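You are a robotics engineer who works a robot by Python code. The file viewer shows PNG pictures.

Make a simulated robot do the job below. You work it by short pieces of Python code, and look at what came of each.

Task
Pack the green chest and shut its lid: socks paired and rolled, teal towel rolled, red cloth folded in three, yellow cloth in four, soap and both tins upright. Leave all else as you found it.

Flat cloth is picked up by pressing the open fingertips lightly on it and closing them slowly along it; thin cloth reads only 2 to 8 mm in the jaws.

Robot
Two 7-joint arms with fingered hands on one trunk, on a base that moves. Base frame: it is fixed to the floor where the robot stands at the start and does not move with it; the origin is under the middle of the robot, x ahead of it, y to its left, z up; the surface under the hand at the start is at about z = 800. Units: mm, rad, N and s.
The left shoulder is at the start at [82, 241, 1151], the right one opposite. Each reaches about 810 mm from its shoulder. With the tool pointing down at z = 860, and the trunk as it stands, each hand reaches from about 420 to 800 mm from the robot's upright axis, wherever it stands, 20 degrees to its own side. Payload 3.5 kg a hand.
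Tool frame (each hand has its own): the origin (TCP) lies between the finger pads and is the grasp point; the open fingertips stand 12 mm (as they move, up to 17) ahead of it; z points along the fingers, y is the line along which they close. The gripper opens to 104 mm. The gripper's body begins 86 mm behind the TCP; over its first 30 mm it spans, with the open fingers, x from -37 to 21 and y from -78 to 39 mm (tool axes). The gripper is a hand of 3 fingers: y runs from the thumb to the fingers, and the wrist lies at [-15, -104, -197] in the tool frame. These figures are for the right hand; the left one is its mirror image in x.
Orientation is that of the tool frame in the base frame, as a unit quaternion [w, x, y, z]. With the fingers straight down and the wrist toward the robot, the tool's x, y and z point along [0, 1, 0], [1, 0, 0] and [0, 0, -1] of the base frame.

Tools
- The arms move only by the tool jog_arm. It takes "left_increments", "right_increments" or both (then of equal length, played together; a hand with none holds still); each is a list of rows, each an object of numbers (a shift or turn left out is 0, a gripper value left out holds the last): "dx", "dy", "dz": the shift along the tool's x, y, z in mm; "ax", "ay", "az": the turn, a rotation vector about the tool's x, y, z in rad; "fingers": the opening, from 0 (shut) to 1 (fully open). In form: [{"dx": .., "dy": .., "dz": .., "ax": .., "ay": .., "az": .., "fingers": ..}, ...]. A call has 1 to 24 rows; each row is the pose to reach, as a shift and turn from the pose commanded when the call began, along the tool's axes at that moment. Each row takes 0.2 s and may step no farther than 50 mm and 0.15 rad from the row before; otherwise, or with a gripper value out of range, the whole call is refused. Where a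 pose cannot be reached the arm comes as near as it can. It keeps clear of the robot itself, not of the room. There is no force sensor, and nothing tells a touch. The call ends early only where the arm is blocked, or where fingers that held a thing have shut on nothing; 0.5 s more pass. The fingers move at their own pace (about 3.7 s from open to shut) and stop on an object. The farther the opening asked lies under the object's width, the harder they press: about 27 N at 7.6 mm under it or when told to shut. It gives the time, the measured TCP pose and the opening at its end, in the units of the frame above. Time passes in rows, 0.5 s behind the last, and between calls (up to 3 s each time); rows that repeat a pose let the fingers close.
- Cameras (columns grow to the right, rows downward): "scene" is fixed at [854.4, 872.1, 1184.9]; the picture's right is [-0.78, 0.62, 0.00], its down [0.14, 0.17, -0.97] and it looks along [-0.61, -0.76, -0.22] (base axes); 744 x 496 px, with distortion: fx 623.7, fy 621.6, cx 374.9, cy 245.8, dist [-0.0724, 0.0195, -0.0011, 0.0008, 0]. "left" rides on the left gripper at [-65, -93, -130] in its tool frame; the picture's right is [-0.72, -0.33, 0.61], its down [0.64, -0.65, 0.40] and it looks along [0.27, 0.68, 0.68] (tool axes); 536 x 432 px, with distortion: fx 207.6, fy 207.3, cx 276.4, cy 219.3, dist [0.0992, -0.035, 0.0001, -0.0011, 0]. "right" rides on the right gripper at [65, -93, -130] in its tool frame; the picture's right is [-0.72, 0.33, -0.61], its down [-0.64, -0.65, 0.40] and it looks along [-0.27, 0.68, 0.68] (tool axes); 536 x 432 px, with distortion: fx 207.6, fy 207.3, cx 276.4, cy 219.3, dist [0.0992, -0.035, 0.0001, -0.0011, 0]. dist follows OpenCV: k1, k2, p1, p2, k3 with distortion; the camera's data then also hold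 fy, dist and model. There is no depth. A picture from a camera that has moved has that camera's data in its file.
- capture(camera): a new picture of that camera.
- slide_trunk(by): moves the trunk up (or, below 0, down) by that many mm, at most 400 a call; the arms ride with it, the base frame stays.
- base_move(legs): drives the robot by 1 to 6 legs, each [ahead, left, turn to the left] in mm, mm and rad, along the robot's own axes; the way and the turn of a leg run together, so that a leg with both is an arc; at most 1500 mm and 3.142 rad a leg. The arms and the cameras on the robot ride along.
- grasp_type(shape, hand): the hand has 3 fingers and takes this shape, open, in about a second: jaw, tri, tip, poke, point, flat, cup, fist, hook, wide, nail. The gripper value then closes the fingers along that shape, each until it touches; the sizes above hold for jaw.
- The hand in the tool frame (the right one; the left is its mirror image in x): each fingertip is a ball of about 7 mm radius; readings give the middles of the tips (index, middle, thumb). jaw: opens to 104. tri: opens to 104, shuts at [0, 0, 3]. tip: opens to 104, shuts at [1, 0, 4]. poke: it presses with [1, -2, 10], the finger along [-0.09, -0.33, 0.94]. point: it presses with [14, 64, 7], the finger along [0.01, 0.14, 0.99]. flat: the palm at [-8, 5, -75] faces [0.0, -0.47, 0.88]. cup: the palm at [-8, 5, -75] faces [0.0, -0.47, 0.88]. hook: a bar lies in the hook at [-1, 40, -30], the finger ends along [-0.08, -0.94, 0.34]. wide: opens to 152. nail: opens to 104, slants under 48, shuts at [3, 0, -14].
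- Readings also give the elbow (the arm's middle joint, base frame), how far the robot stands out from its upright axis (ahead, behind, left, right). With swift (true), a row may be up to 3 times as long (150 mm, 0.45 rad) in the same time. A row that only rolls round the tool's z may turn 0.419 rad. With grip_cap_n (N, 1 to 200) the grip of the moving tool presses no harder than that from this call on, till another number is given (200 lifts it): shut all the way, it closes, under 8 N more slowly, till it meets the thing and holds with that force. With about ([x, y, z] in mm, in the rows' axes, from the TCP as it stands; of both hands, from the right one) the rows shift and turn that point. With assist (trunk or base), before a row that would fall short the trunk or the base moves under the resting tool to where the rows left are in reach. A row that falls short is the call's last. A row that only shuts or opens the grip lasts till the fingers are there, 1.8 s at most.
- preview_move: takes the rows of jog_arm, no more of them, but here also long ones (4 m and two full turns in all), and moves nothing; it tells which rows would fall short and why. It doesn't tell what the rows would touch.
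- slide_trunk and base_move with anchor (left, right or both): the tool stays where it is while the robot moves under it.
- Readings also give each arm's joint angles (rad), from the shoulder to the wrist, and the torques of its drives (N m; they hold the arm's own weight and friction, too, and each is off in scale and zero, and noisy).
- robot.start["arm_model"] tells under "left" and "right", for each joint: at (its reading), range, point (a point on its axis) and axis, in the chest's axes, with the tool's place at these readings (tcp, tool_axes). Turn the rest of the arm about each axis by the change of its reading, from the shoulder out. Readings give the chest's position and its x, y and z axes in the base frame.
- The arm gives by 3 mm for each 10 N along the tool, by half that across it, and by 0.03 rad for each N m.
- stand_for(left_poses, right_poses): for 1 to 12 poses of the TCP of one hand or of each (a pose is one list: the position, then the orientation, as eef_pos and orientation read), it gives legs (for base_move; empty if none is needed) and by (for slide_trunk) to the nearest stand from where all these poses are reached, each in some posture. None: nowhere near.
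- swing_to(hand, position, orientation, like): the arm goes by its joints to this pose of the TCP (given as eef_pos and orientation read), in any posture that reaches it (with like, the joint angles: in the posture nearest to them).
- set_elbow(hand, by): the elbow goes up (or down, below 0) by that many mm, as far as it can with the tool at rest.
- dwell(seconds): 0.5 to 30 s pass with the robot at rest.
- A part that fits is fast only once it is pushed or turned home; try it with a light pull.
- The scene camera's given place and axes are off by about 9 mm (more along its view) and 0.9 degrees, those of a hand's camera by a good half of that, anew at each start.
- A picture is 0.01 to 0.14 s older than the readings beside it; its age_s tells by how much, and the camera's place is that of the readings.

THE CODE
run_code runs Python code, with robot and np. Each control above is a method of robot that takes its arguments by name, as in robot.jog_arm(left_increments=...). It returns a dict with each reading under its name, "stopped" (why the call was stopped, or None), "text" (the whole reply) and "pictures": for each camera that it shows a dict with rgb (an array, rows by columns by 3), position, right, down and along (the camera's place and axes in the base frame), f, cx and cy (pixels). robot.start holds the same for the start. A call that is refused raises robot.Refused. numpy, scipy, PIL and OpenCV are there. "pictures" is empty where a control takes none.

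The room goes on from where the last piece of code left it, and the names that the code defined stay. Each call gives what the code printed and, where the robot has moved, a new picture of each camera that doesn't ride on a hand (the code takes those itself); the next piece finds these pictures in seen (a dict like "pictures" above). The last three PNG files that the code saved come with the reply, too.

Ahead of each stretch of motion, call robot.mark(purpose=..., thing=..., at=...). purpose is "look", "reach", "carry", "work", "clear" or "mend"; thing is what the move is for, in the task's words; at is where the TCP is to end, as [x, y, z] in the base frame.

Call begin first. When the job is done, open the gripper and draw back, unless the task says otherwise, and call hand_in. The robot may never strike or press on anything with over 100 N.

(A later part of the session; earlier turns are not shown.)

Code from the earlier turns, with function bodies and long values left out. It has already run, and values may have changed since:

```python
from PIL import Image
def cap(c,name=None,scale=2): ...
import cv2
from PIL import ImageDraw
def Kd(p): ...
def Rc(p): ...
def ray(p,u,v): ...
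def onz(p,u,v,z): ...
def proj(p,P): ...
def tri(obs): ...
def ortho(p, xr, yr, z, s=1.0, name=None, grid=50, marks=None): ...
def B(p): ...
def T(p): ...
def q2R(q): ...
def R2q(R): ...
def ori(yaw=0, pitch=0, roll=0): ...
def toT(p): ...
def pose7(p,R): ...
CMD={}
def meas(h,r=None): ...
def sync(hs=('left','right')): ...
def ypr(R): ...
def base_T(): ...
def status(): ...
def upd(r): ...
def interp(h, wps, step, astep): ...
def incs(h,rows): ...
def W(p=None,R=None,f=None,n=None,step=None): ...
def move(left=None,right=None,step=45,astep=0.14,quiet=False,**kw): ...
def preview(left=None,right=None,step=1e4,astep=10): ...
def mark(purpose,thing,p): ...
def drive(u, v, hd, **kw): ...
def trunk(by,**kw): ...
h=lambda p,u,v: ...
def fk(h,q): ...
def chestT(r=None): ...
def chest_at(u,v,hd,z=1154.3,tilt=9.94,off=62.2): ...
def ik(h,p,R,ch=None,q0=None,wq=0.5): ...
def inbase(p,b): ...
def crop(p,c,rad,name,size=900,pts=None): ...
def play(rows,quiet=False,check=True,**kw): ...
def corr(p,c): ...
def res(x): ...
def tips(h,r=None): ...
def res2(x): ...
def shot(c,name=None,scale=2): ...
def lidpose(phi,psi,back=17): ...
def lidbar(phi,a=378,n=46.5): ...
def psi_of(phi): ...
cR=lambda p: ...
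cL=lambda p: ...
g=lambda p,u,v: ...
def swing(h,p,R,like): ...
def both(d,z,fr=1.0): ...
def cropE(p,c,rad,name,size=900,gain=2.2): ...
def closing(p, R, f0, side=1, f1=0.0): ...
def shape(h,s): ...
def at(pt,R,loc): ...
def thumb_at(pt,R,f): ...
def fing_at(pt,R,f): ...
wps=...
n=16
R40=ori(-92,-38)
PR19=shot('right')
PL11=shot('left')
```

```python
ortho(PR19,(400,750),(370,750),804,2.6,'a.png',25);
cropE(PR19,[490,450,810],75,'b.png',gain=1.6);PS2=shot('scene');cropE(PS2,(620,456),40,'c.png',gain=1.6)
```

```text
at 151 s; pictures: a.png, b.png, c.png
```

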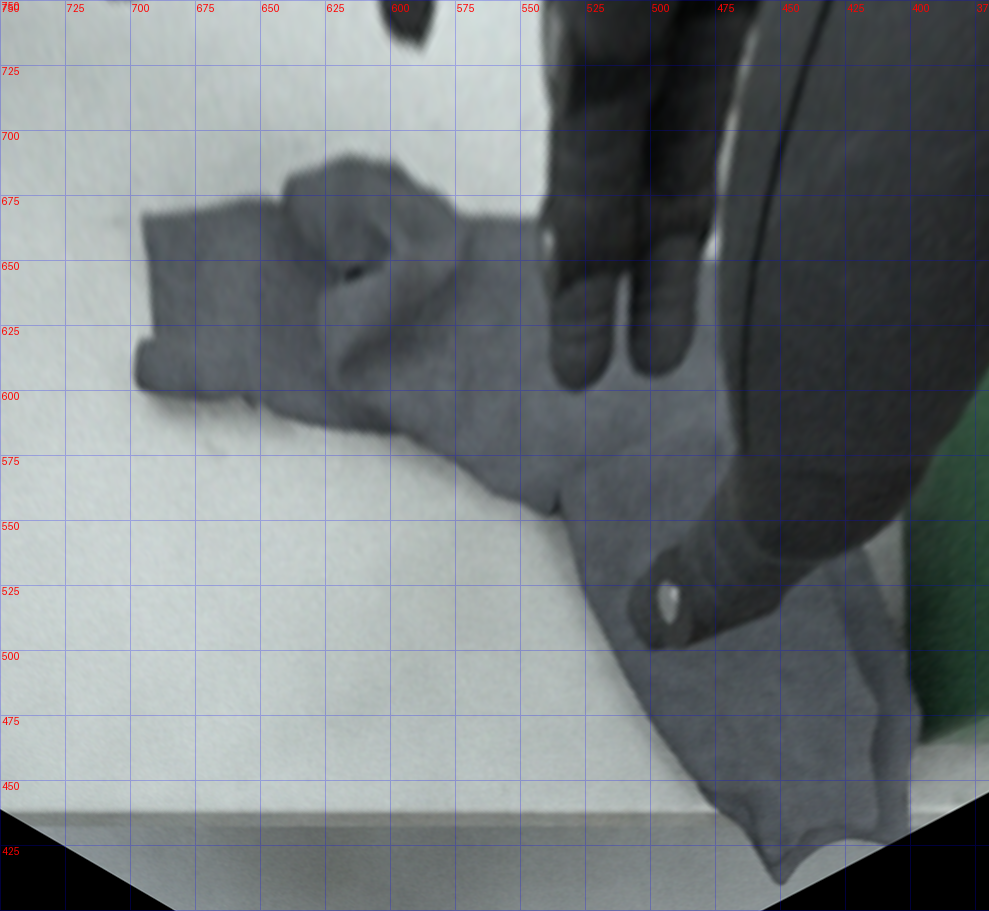

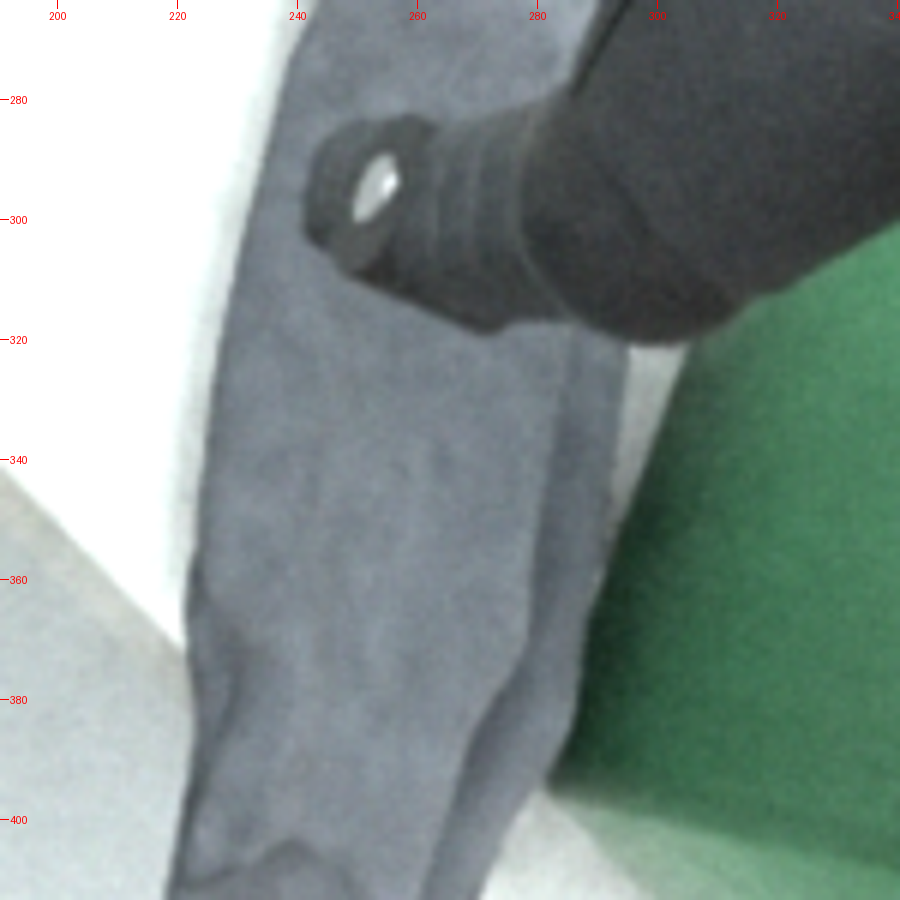

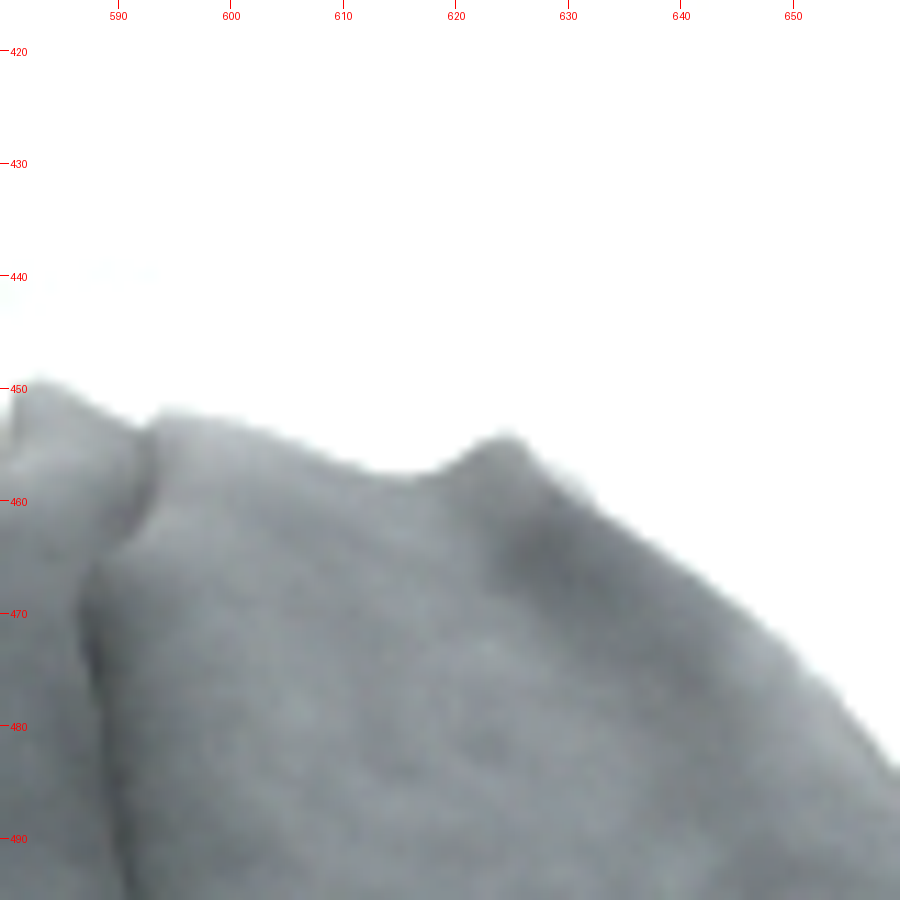

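```python
mark('mend','socks',[548,476,815])
Rt=ori(17,0,-6)
p=thumb_at([448,440,811],Rt,1.0);print(p,Rt[:,2])
move(left=[W([600,830,960],ori(-50,0),n=8)],right=[W(p+[0,12,60],Rt,f=1,n=9),W(p+[0,2,15],Rt,n=2),W(p+[0,0,1],Rt,n=1)])
print(tips('right').round(1))
PR19=shot('right');PL11=shot('left','b.png');cropE(PR19,(250,270),110,'a.png',gain=1.6)
```

```text
[505.30188245 457.79220495 813.48630474] [ 0.03056116 -0.09996107 -0.9945219 ]
t 154.1 stopped None base [125.  632.2 -12.7] chest [ 183.  618. 1157.] trunk [-251.0, 504.0]
  left [600.2 829.9 960.1] [-49.9  -0.2  -0.3] w 55.0 err [ 0.2 -0.1  0.1] elb [ 363. 1132. 1156.] q [ 1.91  1.53 -1.73  2.27  1.52 -0.93  0.12]
  right [505.2 457.7 814.3] [17.2 -0.1 -5.9] w 96.3 err [-0.1 -0.1 -0.2] elb [ 383.  188. 1148.] q [ 1.78  0.53 -2.19  2.27 -2.69  1.12 -1.55]
[[560.2 480.5 810.7]
 [564.8 464.5 811.9]
 [447.9 439.8 813.1]]
at 154 s; pictures: scene, b.png, a.png
```

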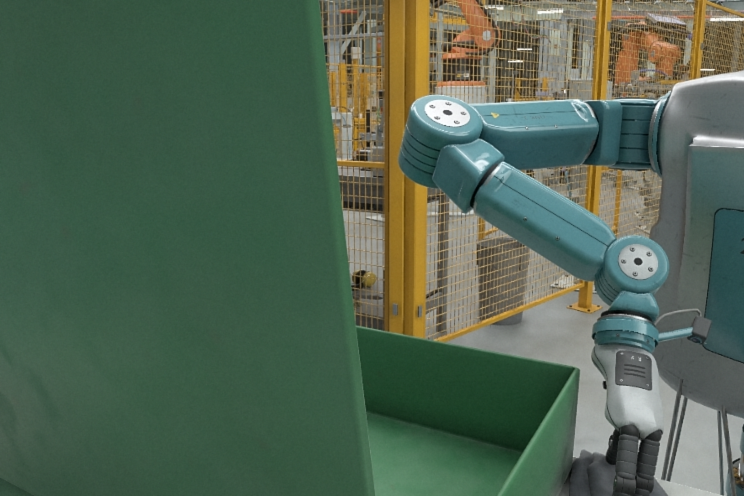

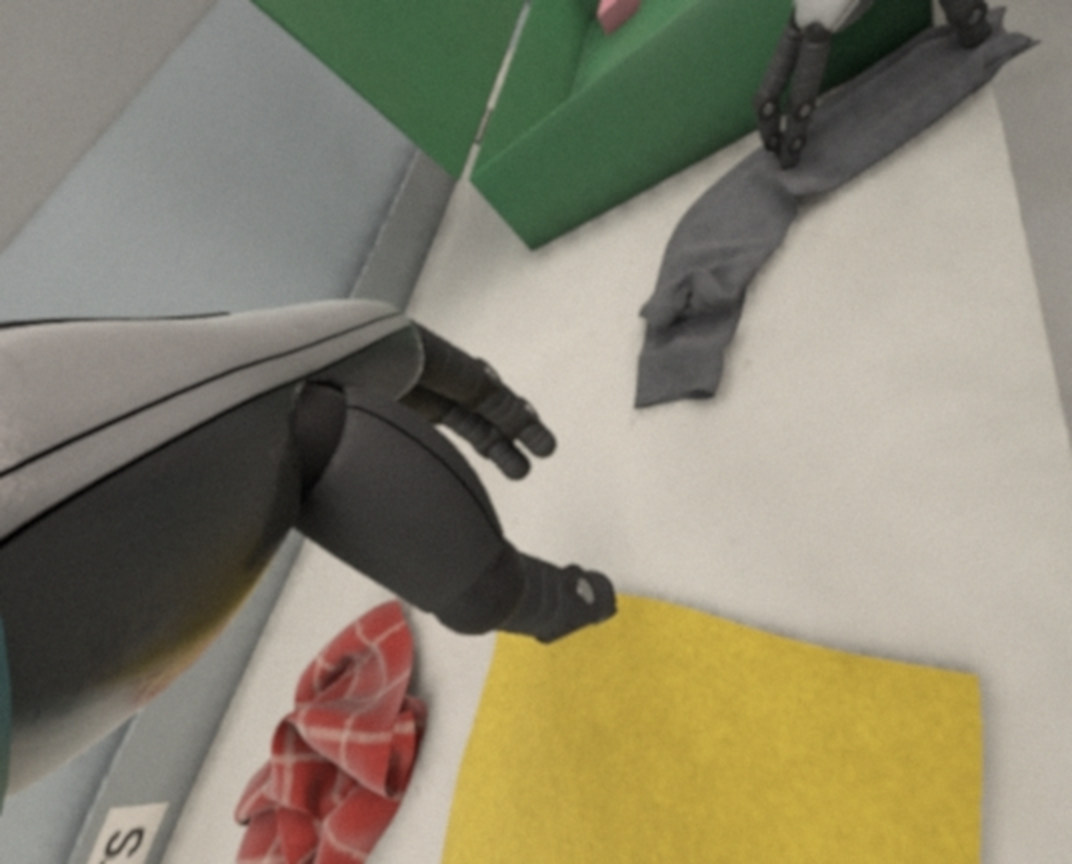

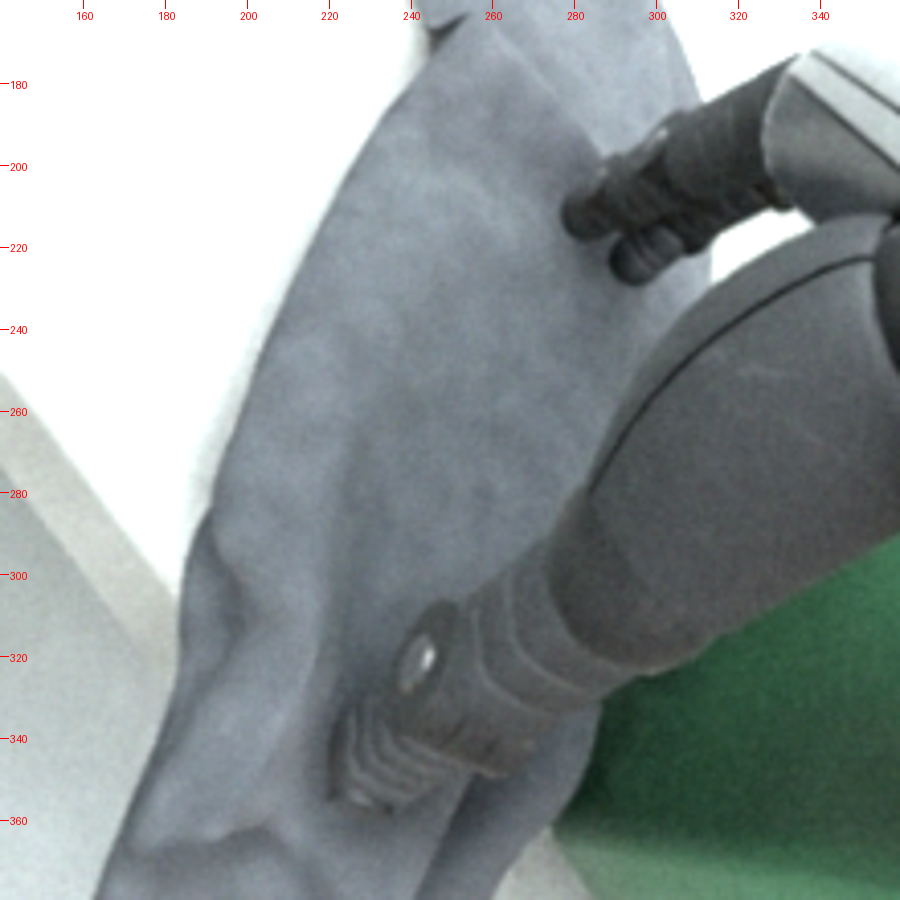

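```python
p=CMD['right'][0]+[0,0,-2]
move(right=[W(p,Rt,n=1)]+closing(p,Rt,1.0)+[W(f=0,n=1)],grip_cap_n=20)
print(tips('right').round(1))
PR19=shot('right');PL11=shot('left');cropE(PR19,(250,260),100,'a.png',gain=1.6);cropE(PL11,[555,480,830],60,'b.png',gain=1.6)
```

```text
t 161.1 stopped None base [125.  632.2 -12.7] chest [ 183.  618. 1157.] trunk [-251.0, 504.0]
  left [599.7 830.1 960.1] [-49.9  -0.2  -0.3] w 55.0 err [-0.3  0.1  0.1] elb [ 363. 1132. 1156.] q [ 1.91  1.53 -1.73  2.27  1.52 -0.94  0.11]
  right [555.3 472.9 814. ] [17.1  0.2 -6.1] w 13.3 err [ 0.3 -0.   1.5] elb [ 400.  211. 1151.] q [ 1.78  0.44 -2.14  2.08 -2.59  1.02 -1.62]
[[564.1 481.  810.6]
 [571.2 466.1 812.5]
 [545.7 470.3 812.2]]
at 161 s; pictures: scene, a.png, b.png
```

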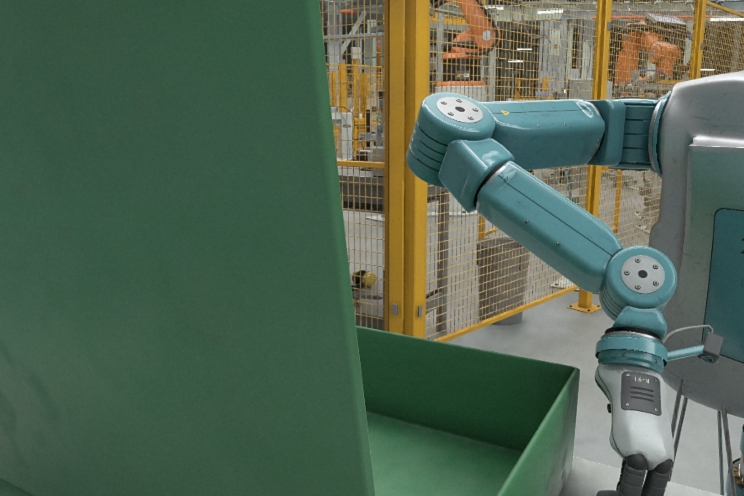

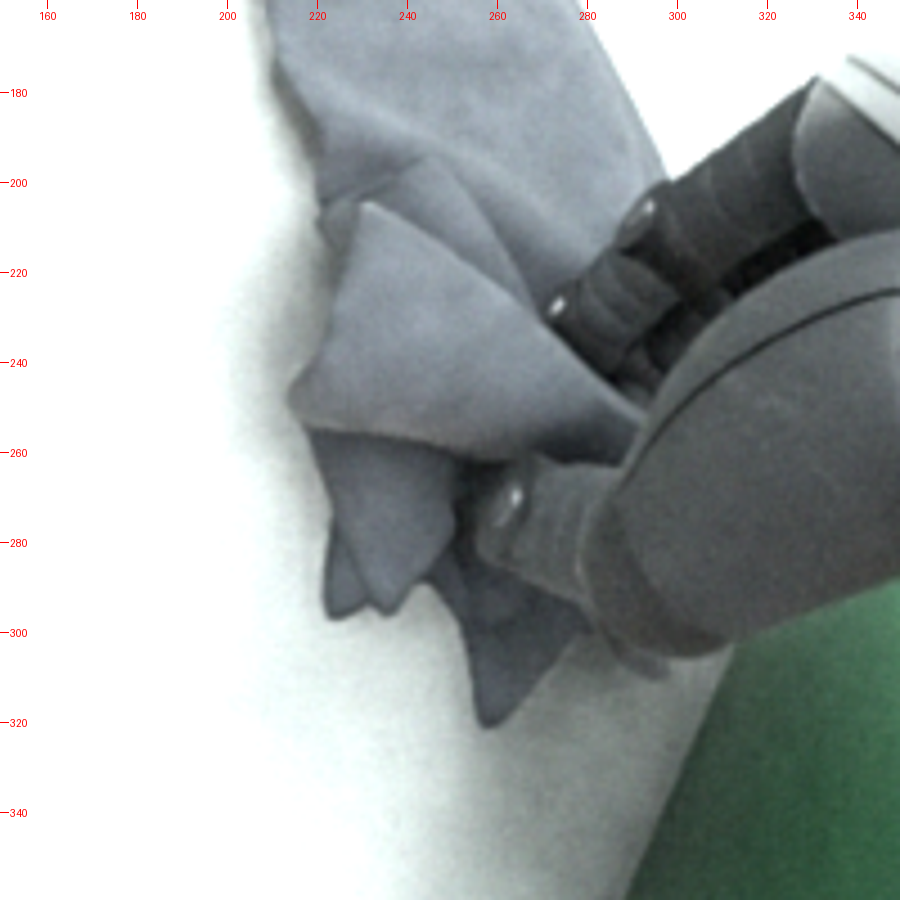

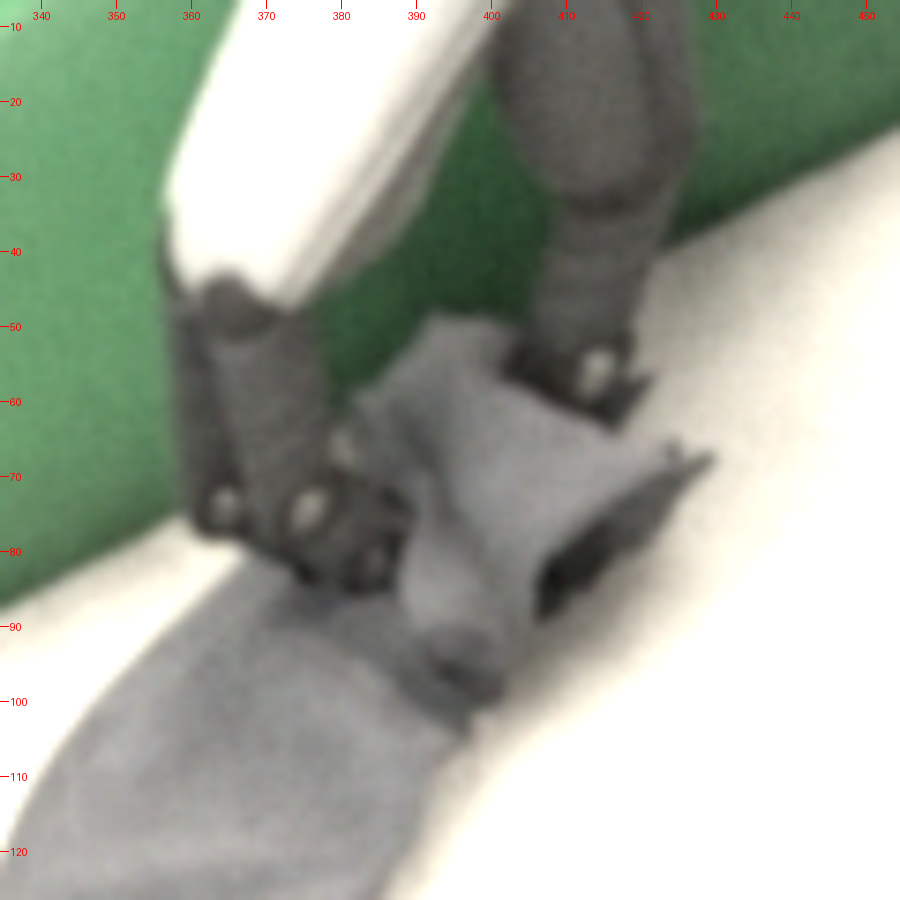

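```python
mark('work','socks',[590,560,1130])
move(right=[W([560,485,850],ori(17,0,-3),n=2),W([585,540,990],ori(10,0)),W([590,570,1120],ori(5,0))],
     left=[W([570,860,980],ori(-70,25),n=9)])
PR19=shot('right','a.png');PL11=shot('left','b.png');PS2=shot('scene')
```

```text
t 163.4 stopped None base [125.  632.2 -12.7] chest [ 184.  618. 1156.] trunk [-251.0, 504.0]
  left [570.1 859.7 979.6] [-69.9  24.8   0.1] w 55.0 err [ 0.1 -0.3 -0.4] elb [ 269. 1149. 1123.] q [ 2.06  1.87 -1.96  2.16  2.33 -0.81 -1.06]
  right [ 589.7  569.7 1120.2] [ 5.2  0.1 -0.1] w 12.9 err [-0.3 -0.3  0.2] elb [ 384.  286. 1320.] q [ 2.34  0.22 -1.66  1.78 -1.61  1.29 -1.84]
at 165 s; pictures: scene, a.png, b.png
```

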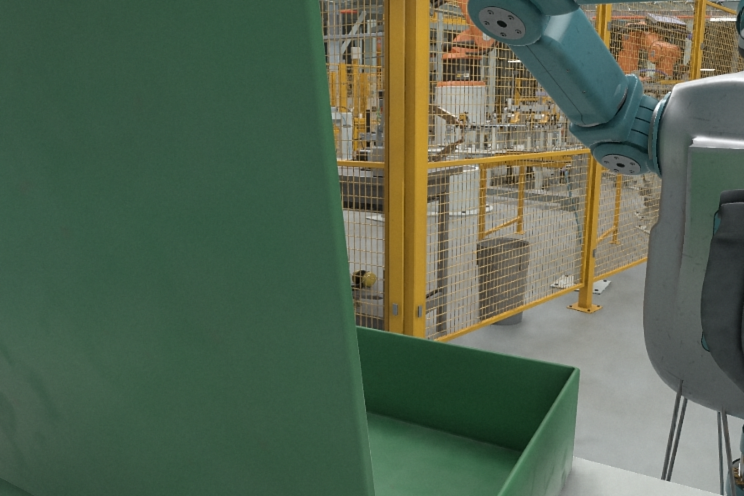

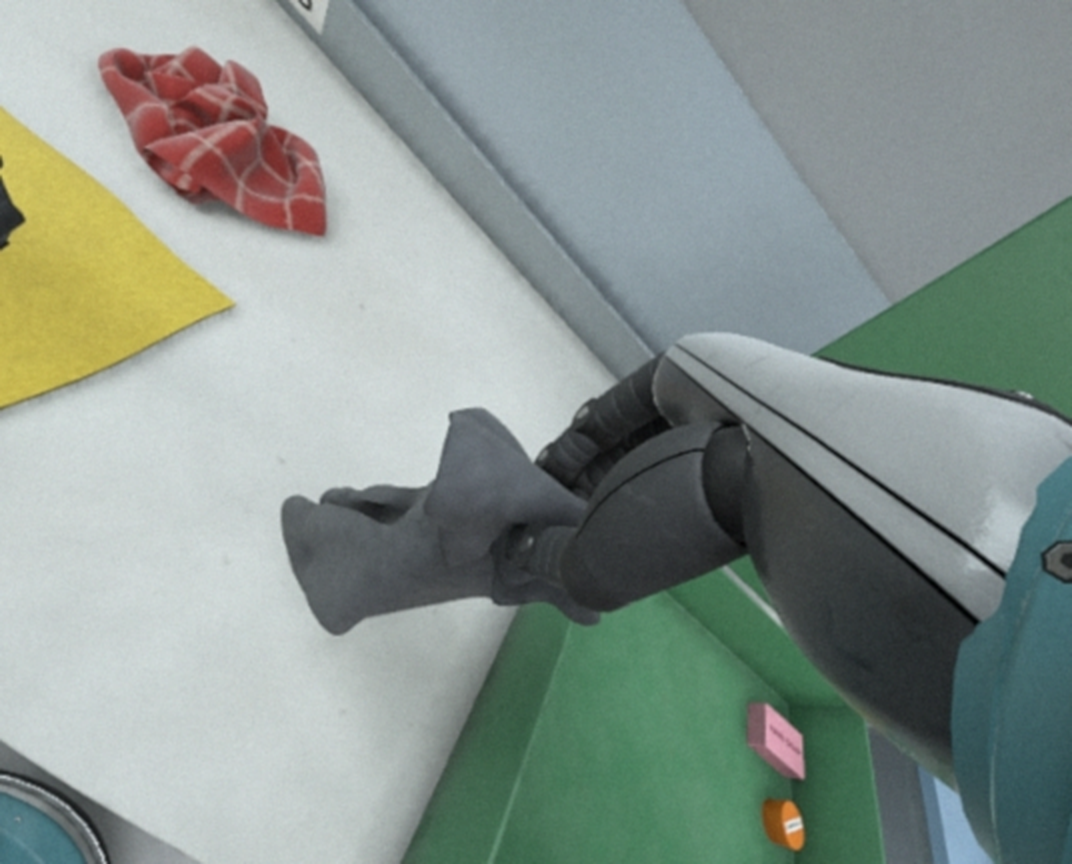

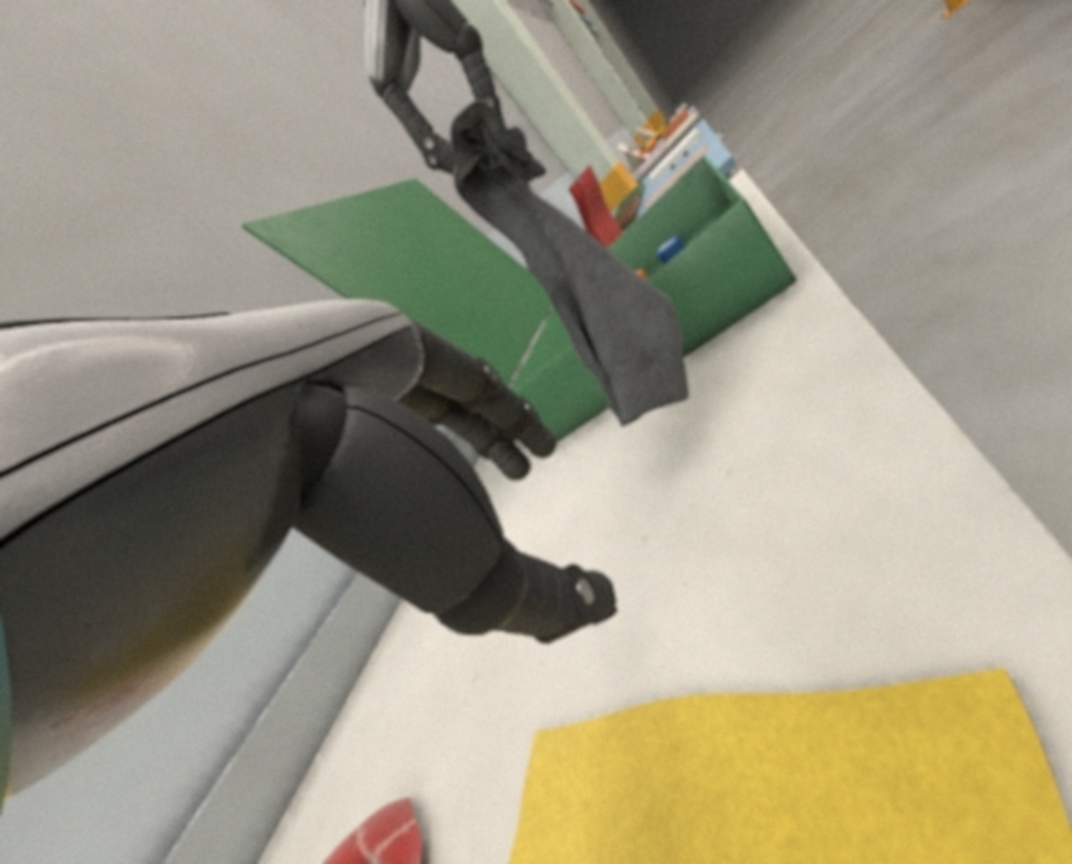

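```python
def view(p,c,hw,name,size=900,gain=1.5,pts=None):
    # upright pinhole view from the camera's place toward point c; hw = half width in mm at c
    o=np.array(p['position']);d=np.array(c,float)-o;D=np.linalg.norm(d);d/=D
    r=np.cross(d,[0,0,1.]);r/=np.linalg.norm(r);dn=np.cross(d,r)
    a=np.linspace(-hw,hw,size);X,Y=np.meshgrid(a,a)
    uv=proj(p,np.array(c)+X[...,None]*r+Y[...,None]*dn).astype(np.float32)
    im=np.clip(cv2.remap(p['rgb'],uv[...,0],uv[...,1],cv2.INTER_CUBIC).astype(float)*gain,0,255).astype(np.uint8)
    I=Image.fromarray(im);dr=ImageDraw.Draw(I)
    def to(P):
        w=np.array(P,float)-o;w=w*D/(w@d);return ((w@r+hw)/(2*hw)*size,(w@dn+hw)/(2*hw)*size)
    for P in (pts if pts is not None else []):
        x,y=to(P);dr.ellipse([x-3,y-3,x+3,y+3],outline='red')
    dr.line([(10,size-10),(10+20/(2*hw)*size,size-10)],fill='red');dr.text((10,size-25),'20mm',fill='red')
    I.save(name)
    return lambda x,y:(p,*proj(p,np.array(c)+(x/size*2*hw-hw)*r+(y/size*2*hw-hw)*dn))
view(PL11,[590,570,1120],70,'a.png',gain=2);vL=view(PL11,[590,570,980],190,'b.png');vR=view(PR19,[590,590,950],130,'c.png')
```

```text
at 165 s; pictures: a.png, b.png, c.png
```

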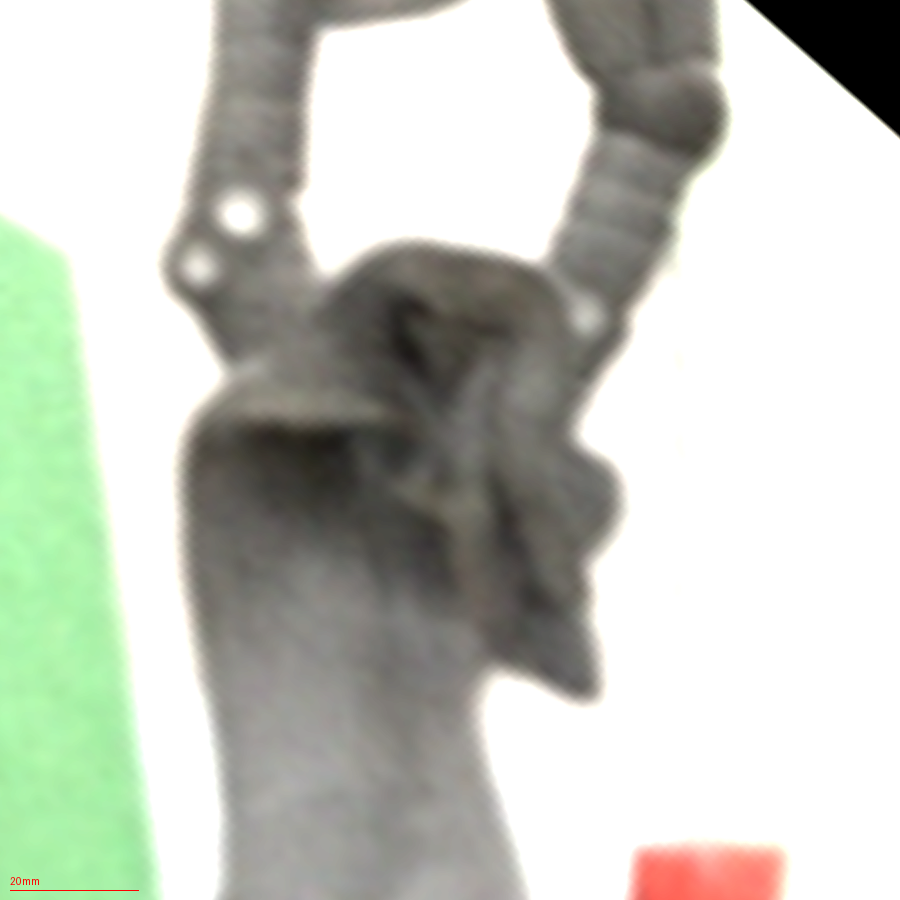

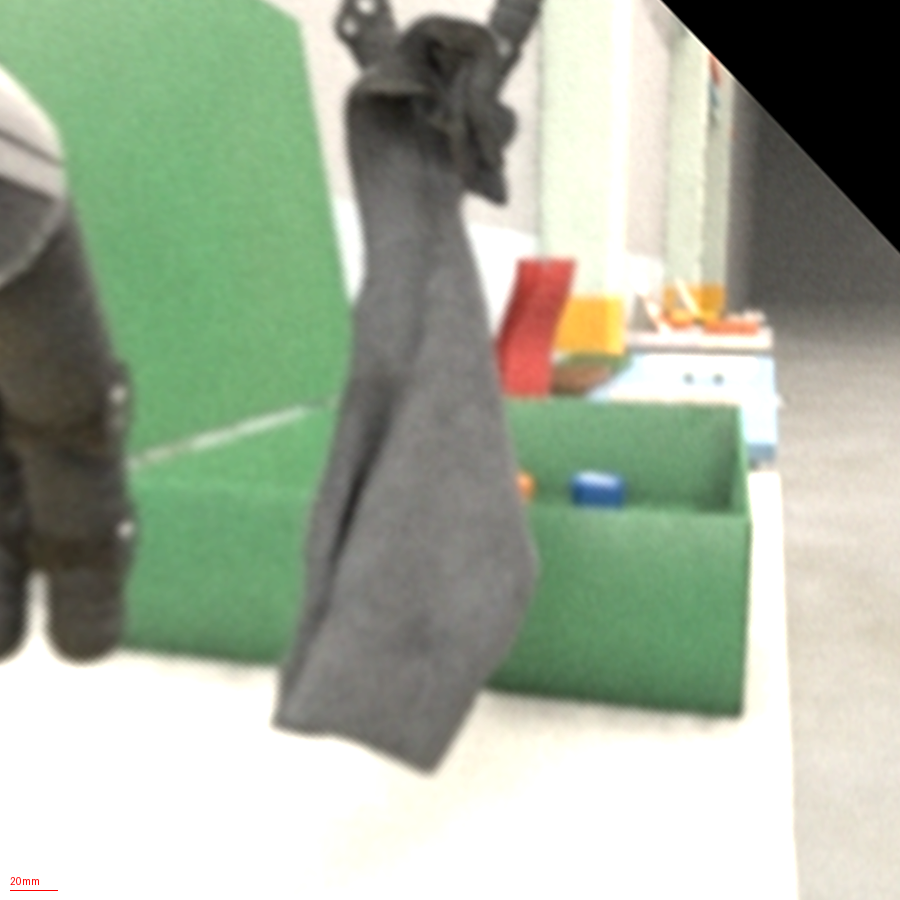

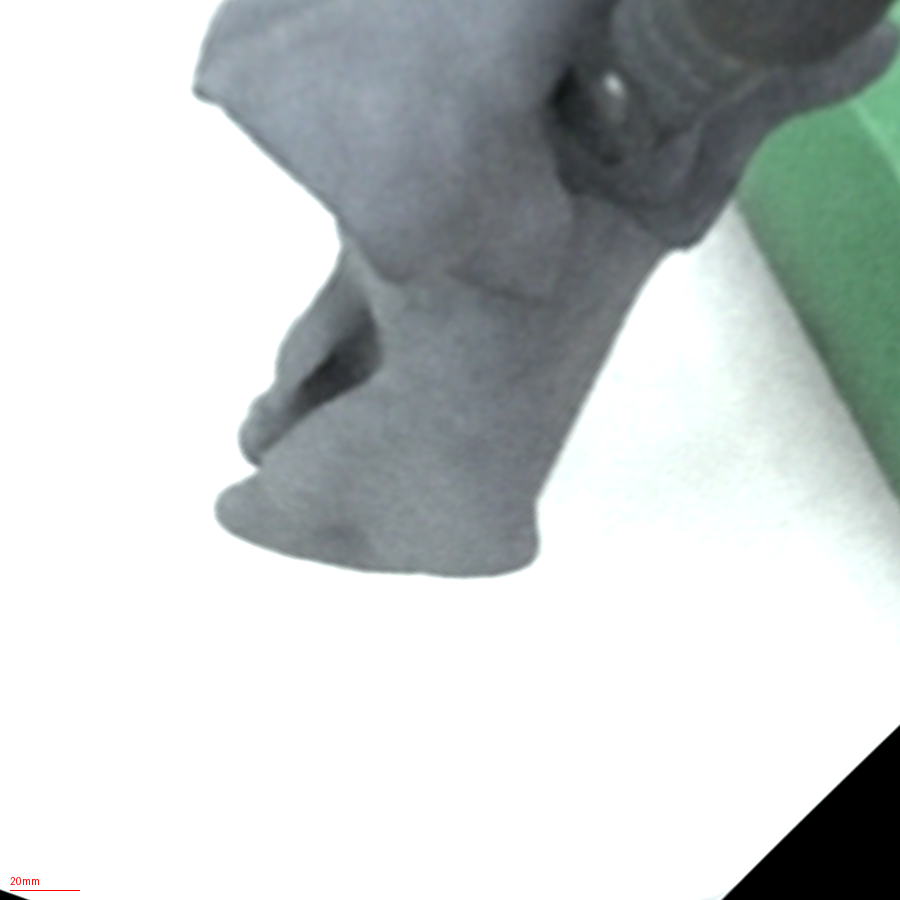

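```python
for a in[(275,720),(430,770)]:
  for b in[(220,510),(535,560),(250,455)]:
    X,e=tri([vL(*a),vR(*b)]);print(a,b,X.round(),e)
cropE(PS2,(700,280),100,'a.png',gain=1.8)
```

```text
(275, 720) (220, 510) [619. 665. 895.] [array([ 3.1, -1.3]), array([ 2.2, -3.5])]
(275, 720) (535, 560) [614. 584. 859.] [array([ 18.9, -13.9]), array([ 11.5, -31.6])]
(275, 720) (250, 455) [633. 649. 887.] [array([ 0.6, -0.2]), array([ 0.4, -0.6])]
(430, 770) (220, 510) [591. 660. 889.] [array([-13.7,   4.4]), array([-12.1,  13.5])]
(430, 770) (535, 560) [588. 563. 829.] [array([ 5.7, -3.2]), array([ 4.6, -8.1])]
(430, 770) (250, 455) [602. 645. 883.] [array([-16.6,   4.8]), array([-14.3,  16.1])]
at 165 s; pictures: a.png
```

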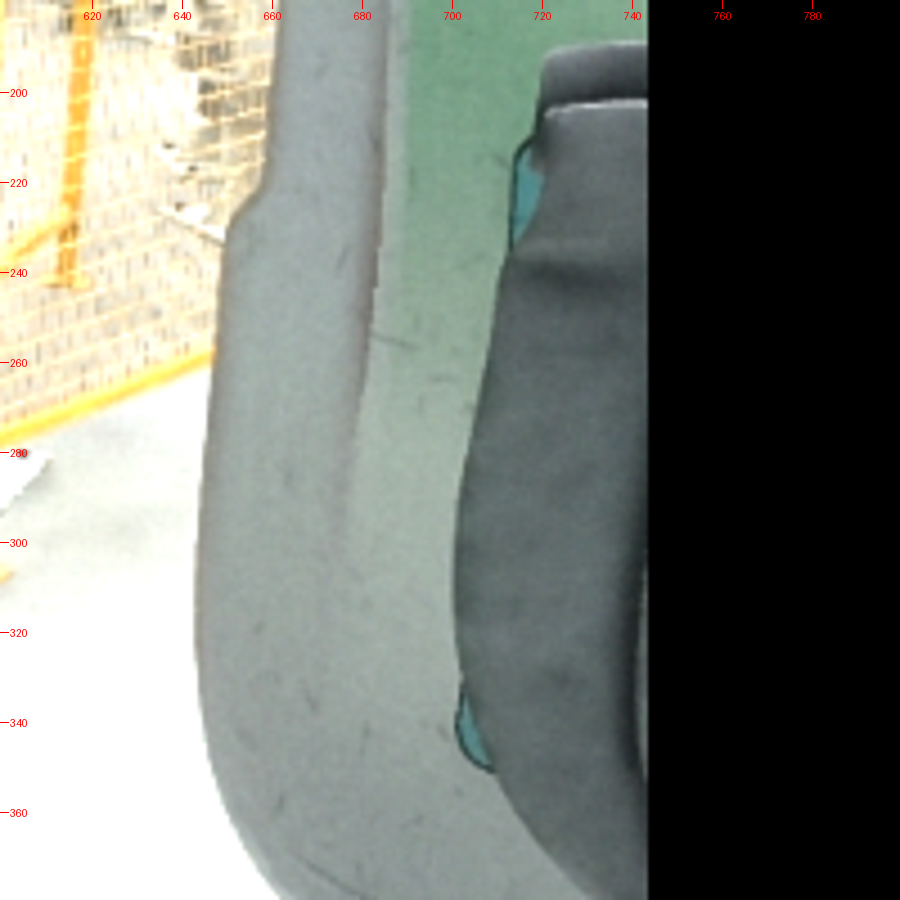

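```python
mark('work','socks',[775,580,828])
move(right=[W([530,600,1090],ori(15,0)),W([600,590,1010],ori(12,5),step=35),W([690,583,915],ori(8,18),step=35),W([760,580,848],ori(5,32),step=30),W([778,580,830],ori(5,38),n=2)],
     left=[W([680,850,930],ori(-75,10),n=14)])
PR19=shot('right');PL11=shot('left');view(PL11,[720,590,820],130,'a.png');view(PL11,[775,580,825],60,'b.png',gain=2)
ortho(PL11,(450,900),(420,800),804,2.2,'c.png',25);
```

```text
PREVIEW (N=16,k=1): right hand would fall short: row 15, 16 (row 15: joint 3, 5 at its end (1 is at the shoulder); short by 8.0 mm and 0.035 rad; another posture of the arm reaches the last pose; with assist the robot looks for a place from which the rows are in reach)
left fingertips at the last pose, as now bent (base frame): [[367.0, 998.0, 932.0], [381.0, 1007.0, 932.0], [332.0, 1059.0, 921.0]]
right fingertips at the last pose, as now bent (base frame): [[543.0, 819.0, 835.0], [551.0, 804.0, 836.0], [529.0, 807.0, 822.0]]
Traceback (most recent call last):
  File "code67", line 3, in <module>
    move(right=[W([530,600,1090],ori(15,0)),W([600,590,1010],ori(12,5),step=35),W([690,583,915],ori(8,18),step=35),W([760,580,848],ori(5,32),step=30),W([778,580,830],ori(5,38),n=2)],
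    ~~~~^^^^^^^^^^^^^^^^^^^^^^^^^^^^^^^^^^^^^^^^^^^^^^^^^^^^^^^^^^^^^^^^^^^^^^^^^^^^^^^^^^^^^^^^^^^^^^^^^^^^^^^^^^^^^^^^^^^^^^^^^^^^^^^^^^^^^^^^^^^^^^^^^^^^^^^^^^^^^^^^^^^^^^^^^^^^^^
  File "code4", line 69, in move
    return play(rows,quiet,**kw)
  File "code17", line 12, in play
    print('PREVIEW (N=%d,k=%d):'%(N,k),t);raise RuntimeError('would fall short')
                                          ^^^^^^^^^^^^^^^^^^^^^^^^^^^^^^^^^^^^^^
RuntimeError: would fall short
at 165 s; pictures: scene
```

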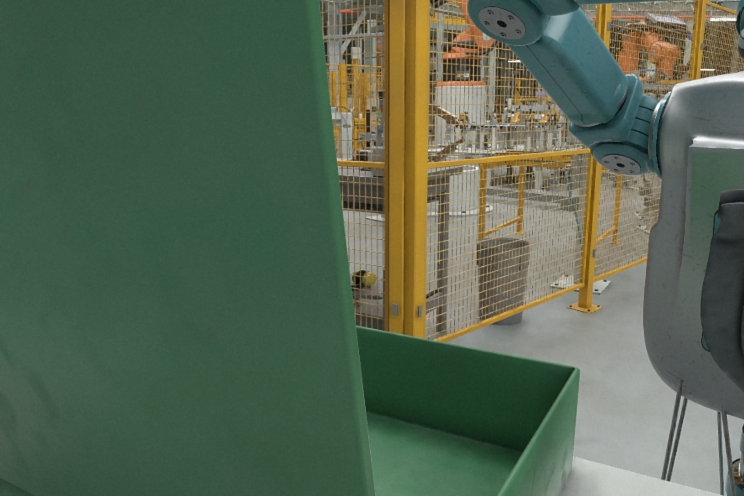

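```python
move(right=[W([535,630,1090],ori(12,0)),W([600,612,1010],ori(5,5),step=35),W([690,596,915],ori(-5,16),step=35),W([755,584,848],ori(-12,27),step=30),W([773,580,830],ori(-14,32),n=2)],
     left=[W([690,860,930],ori(-80,10),n=14)])
PR19=shot('right');PL11=shot('left');view(PL11,[720,590,820],130,'a.png');view(PL11,[775,580,825],60,'b.png',gain=2)
ortho(PL11,(450,900),(420,800),804,2.2,'c.png',25);
```

```text
t 170.1 stopped None base [125.  632.2 -12.7] chest [ 183.  618. 1157.] trunk [-251.0, 504.0]
  left [689.8 859.9 930. ] [-80.1  10.   -0. ] w 55.0 err [-0.2 -0.1 -0. ] elb [ 427. 1098. 1166.] q [ 1.96  1.28 -2.01  1.56  2.43 -0.94 -1.27]
  right [772.5 579.7 830.2] [-13.8  32.   -0.1] w 13.3 err [-0.5 -0.3  0.2] elb [ 440.  412. 1077.] q [ 1.52 -0.25 -2.1   1.01 -2.86  1.18 -1.15]
at 170 s; pictures: scene, a.png, b.png, c.png
```

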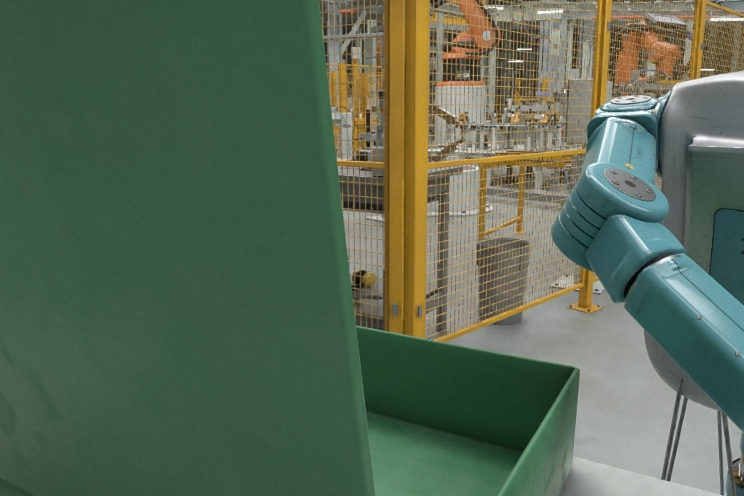

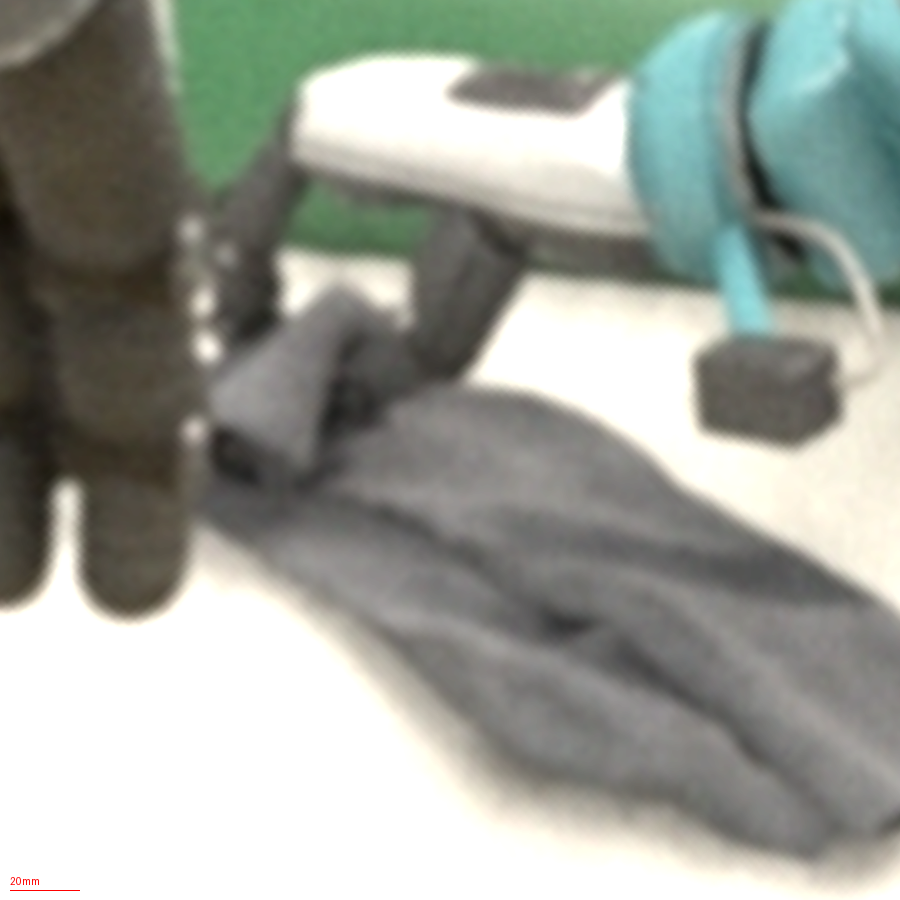

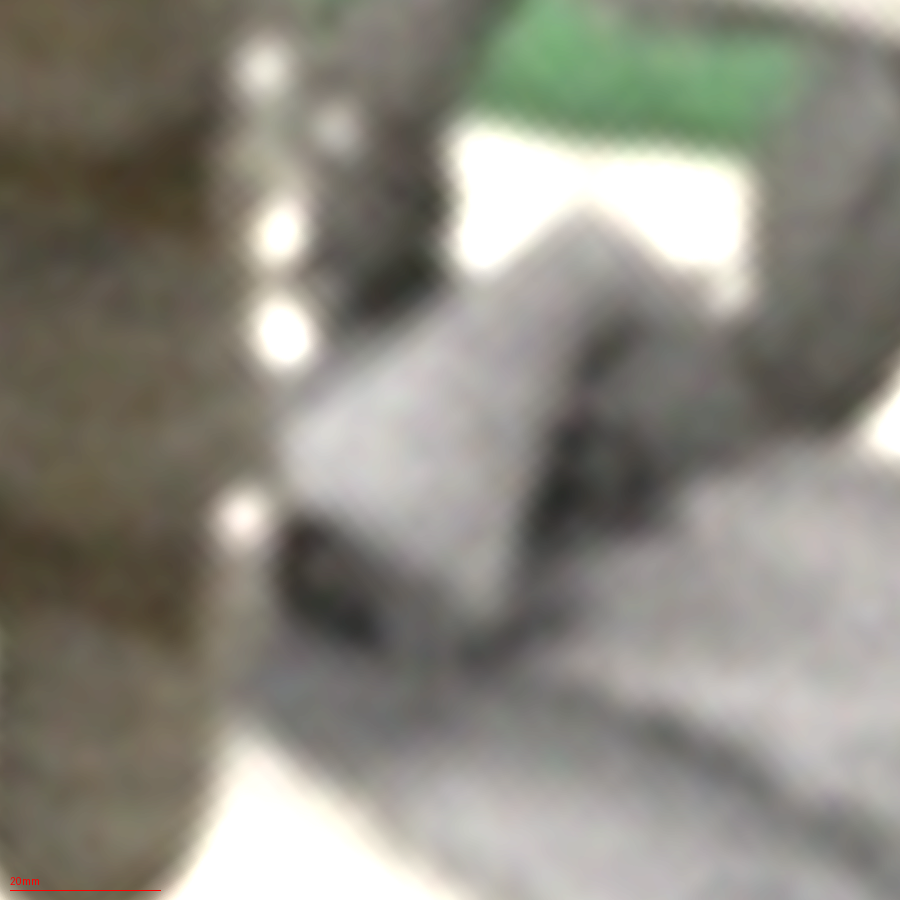

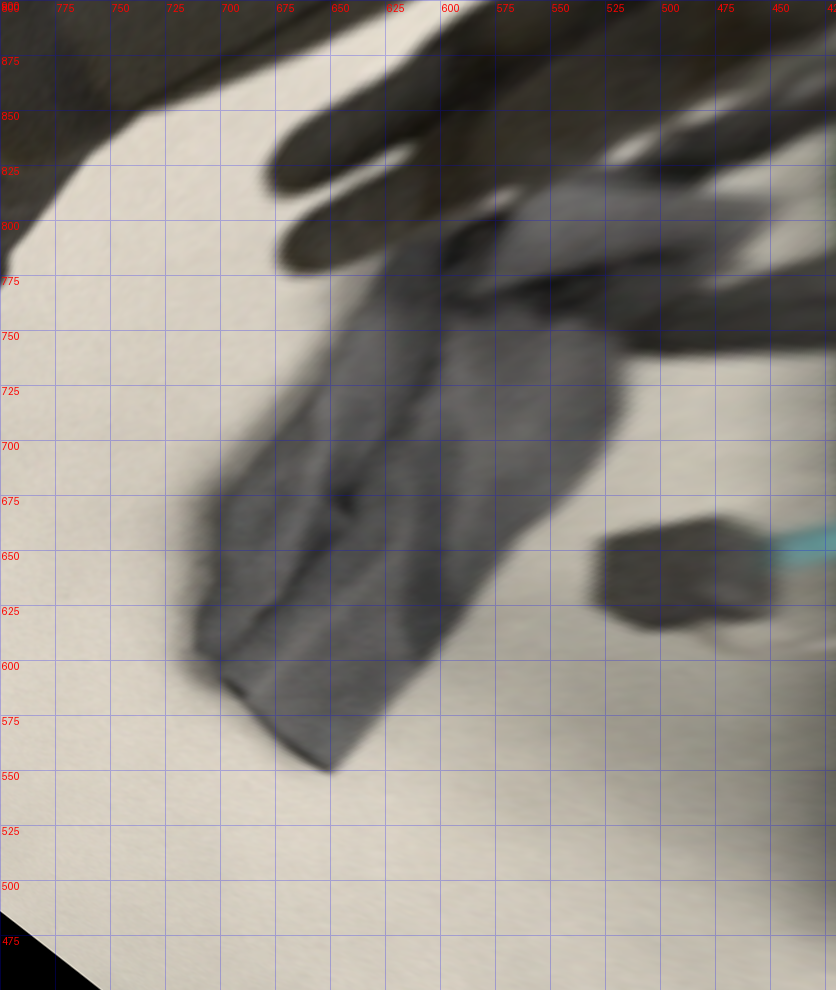

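```python
R=CMD['right'][1]
move(right=[W([771,581,826],R,n=1)]+closing([771,581,826],R,0.12,side=-1,f1=0.4))
PR19=shot('right');PL11=shot('left');view(PL11,[775,580,825],70,'a.png',gain=2);view(PR19,[775,580,825],70,'b.png',gain=2)
```

```text
t 171.1 stopped None base [125.  632.2 -12.7] chest [ 183.  618. 1157.] trunk [-251.0, 504.0]
  left [690.  859.8 929.8] [-80.   10.    0.1] w 55.0 err [ 0.  -0.2 -0.2] elb [ 427. 1098. 1166.] q [ 1.96  1.29 -2.01  1.56  2.43 -0.94 -1.26]
  right [782.6 578.  833.8] [-13.8  32.   -0.1] w 35.5 err [-0.3 -0.1  0.1] elb [ 440.  416. 1078.] q [ 1.52 -0.26 -2.1   0.96 -2.85  1.14 -1.17]
at 171 s; pictures: scene, a.png, b.png
```

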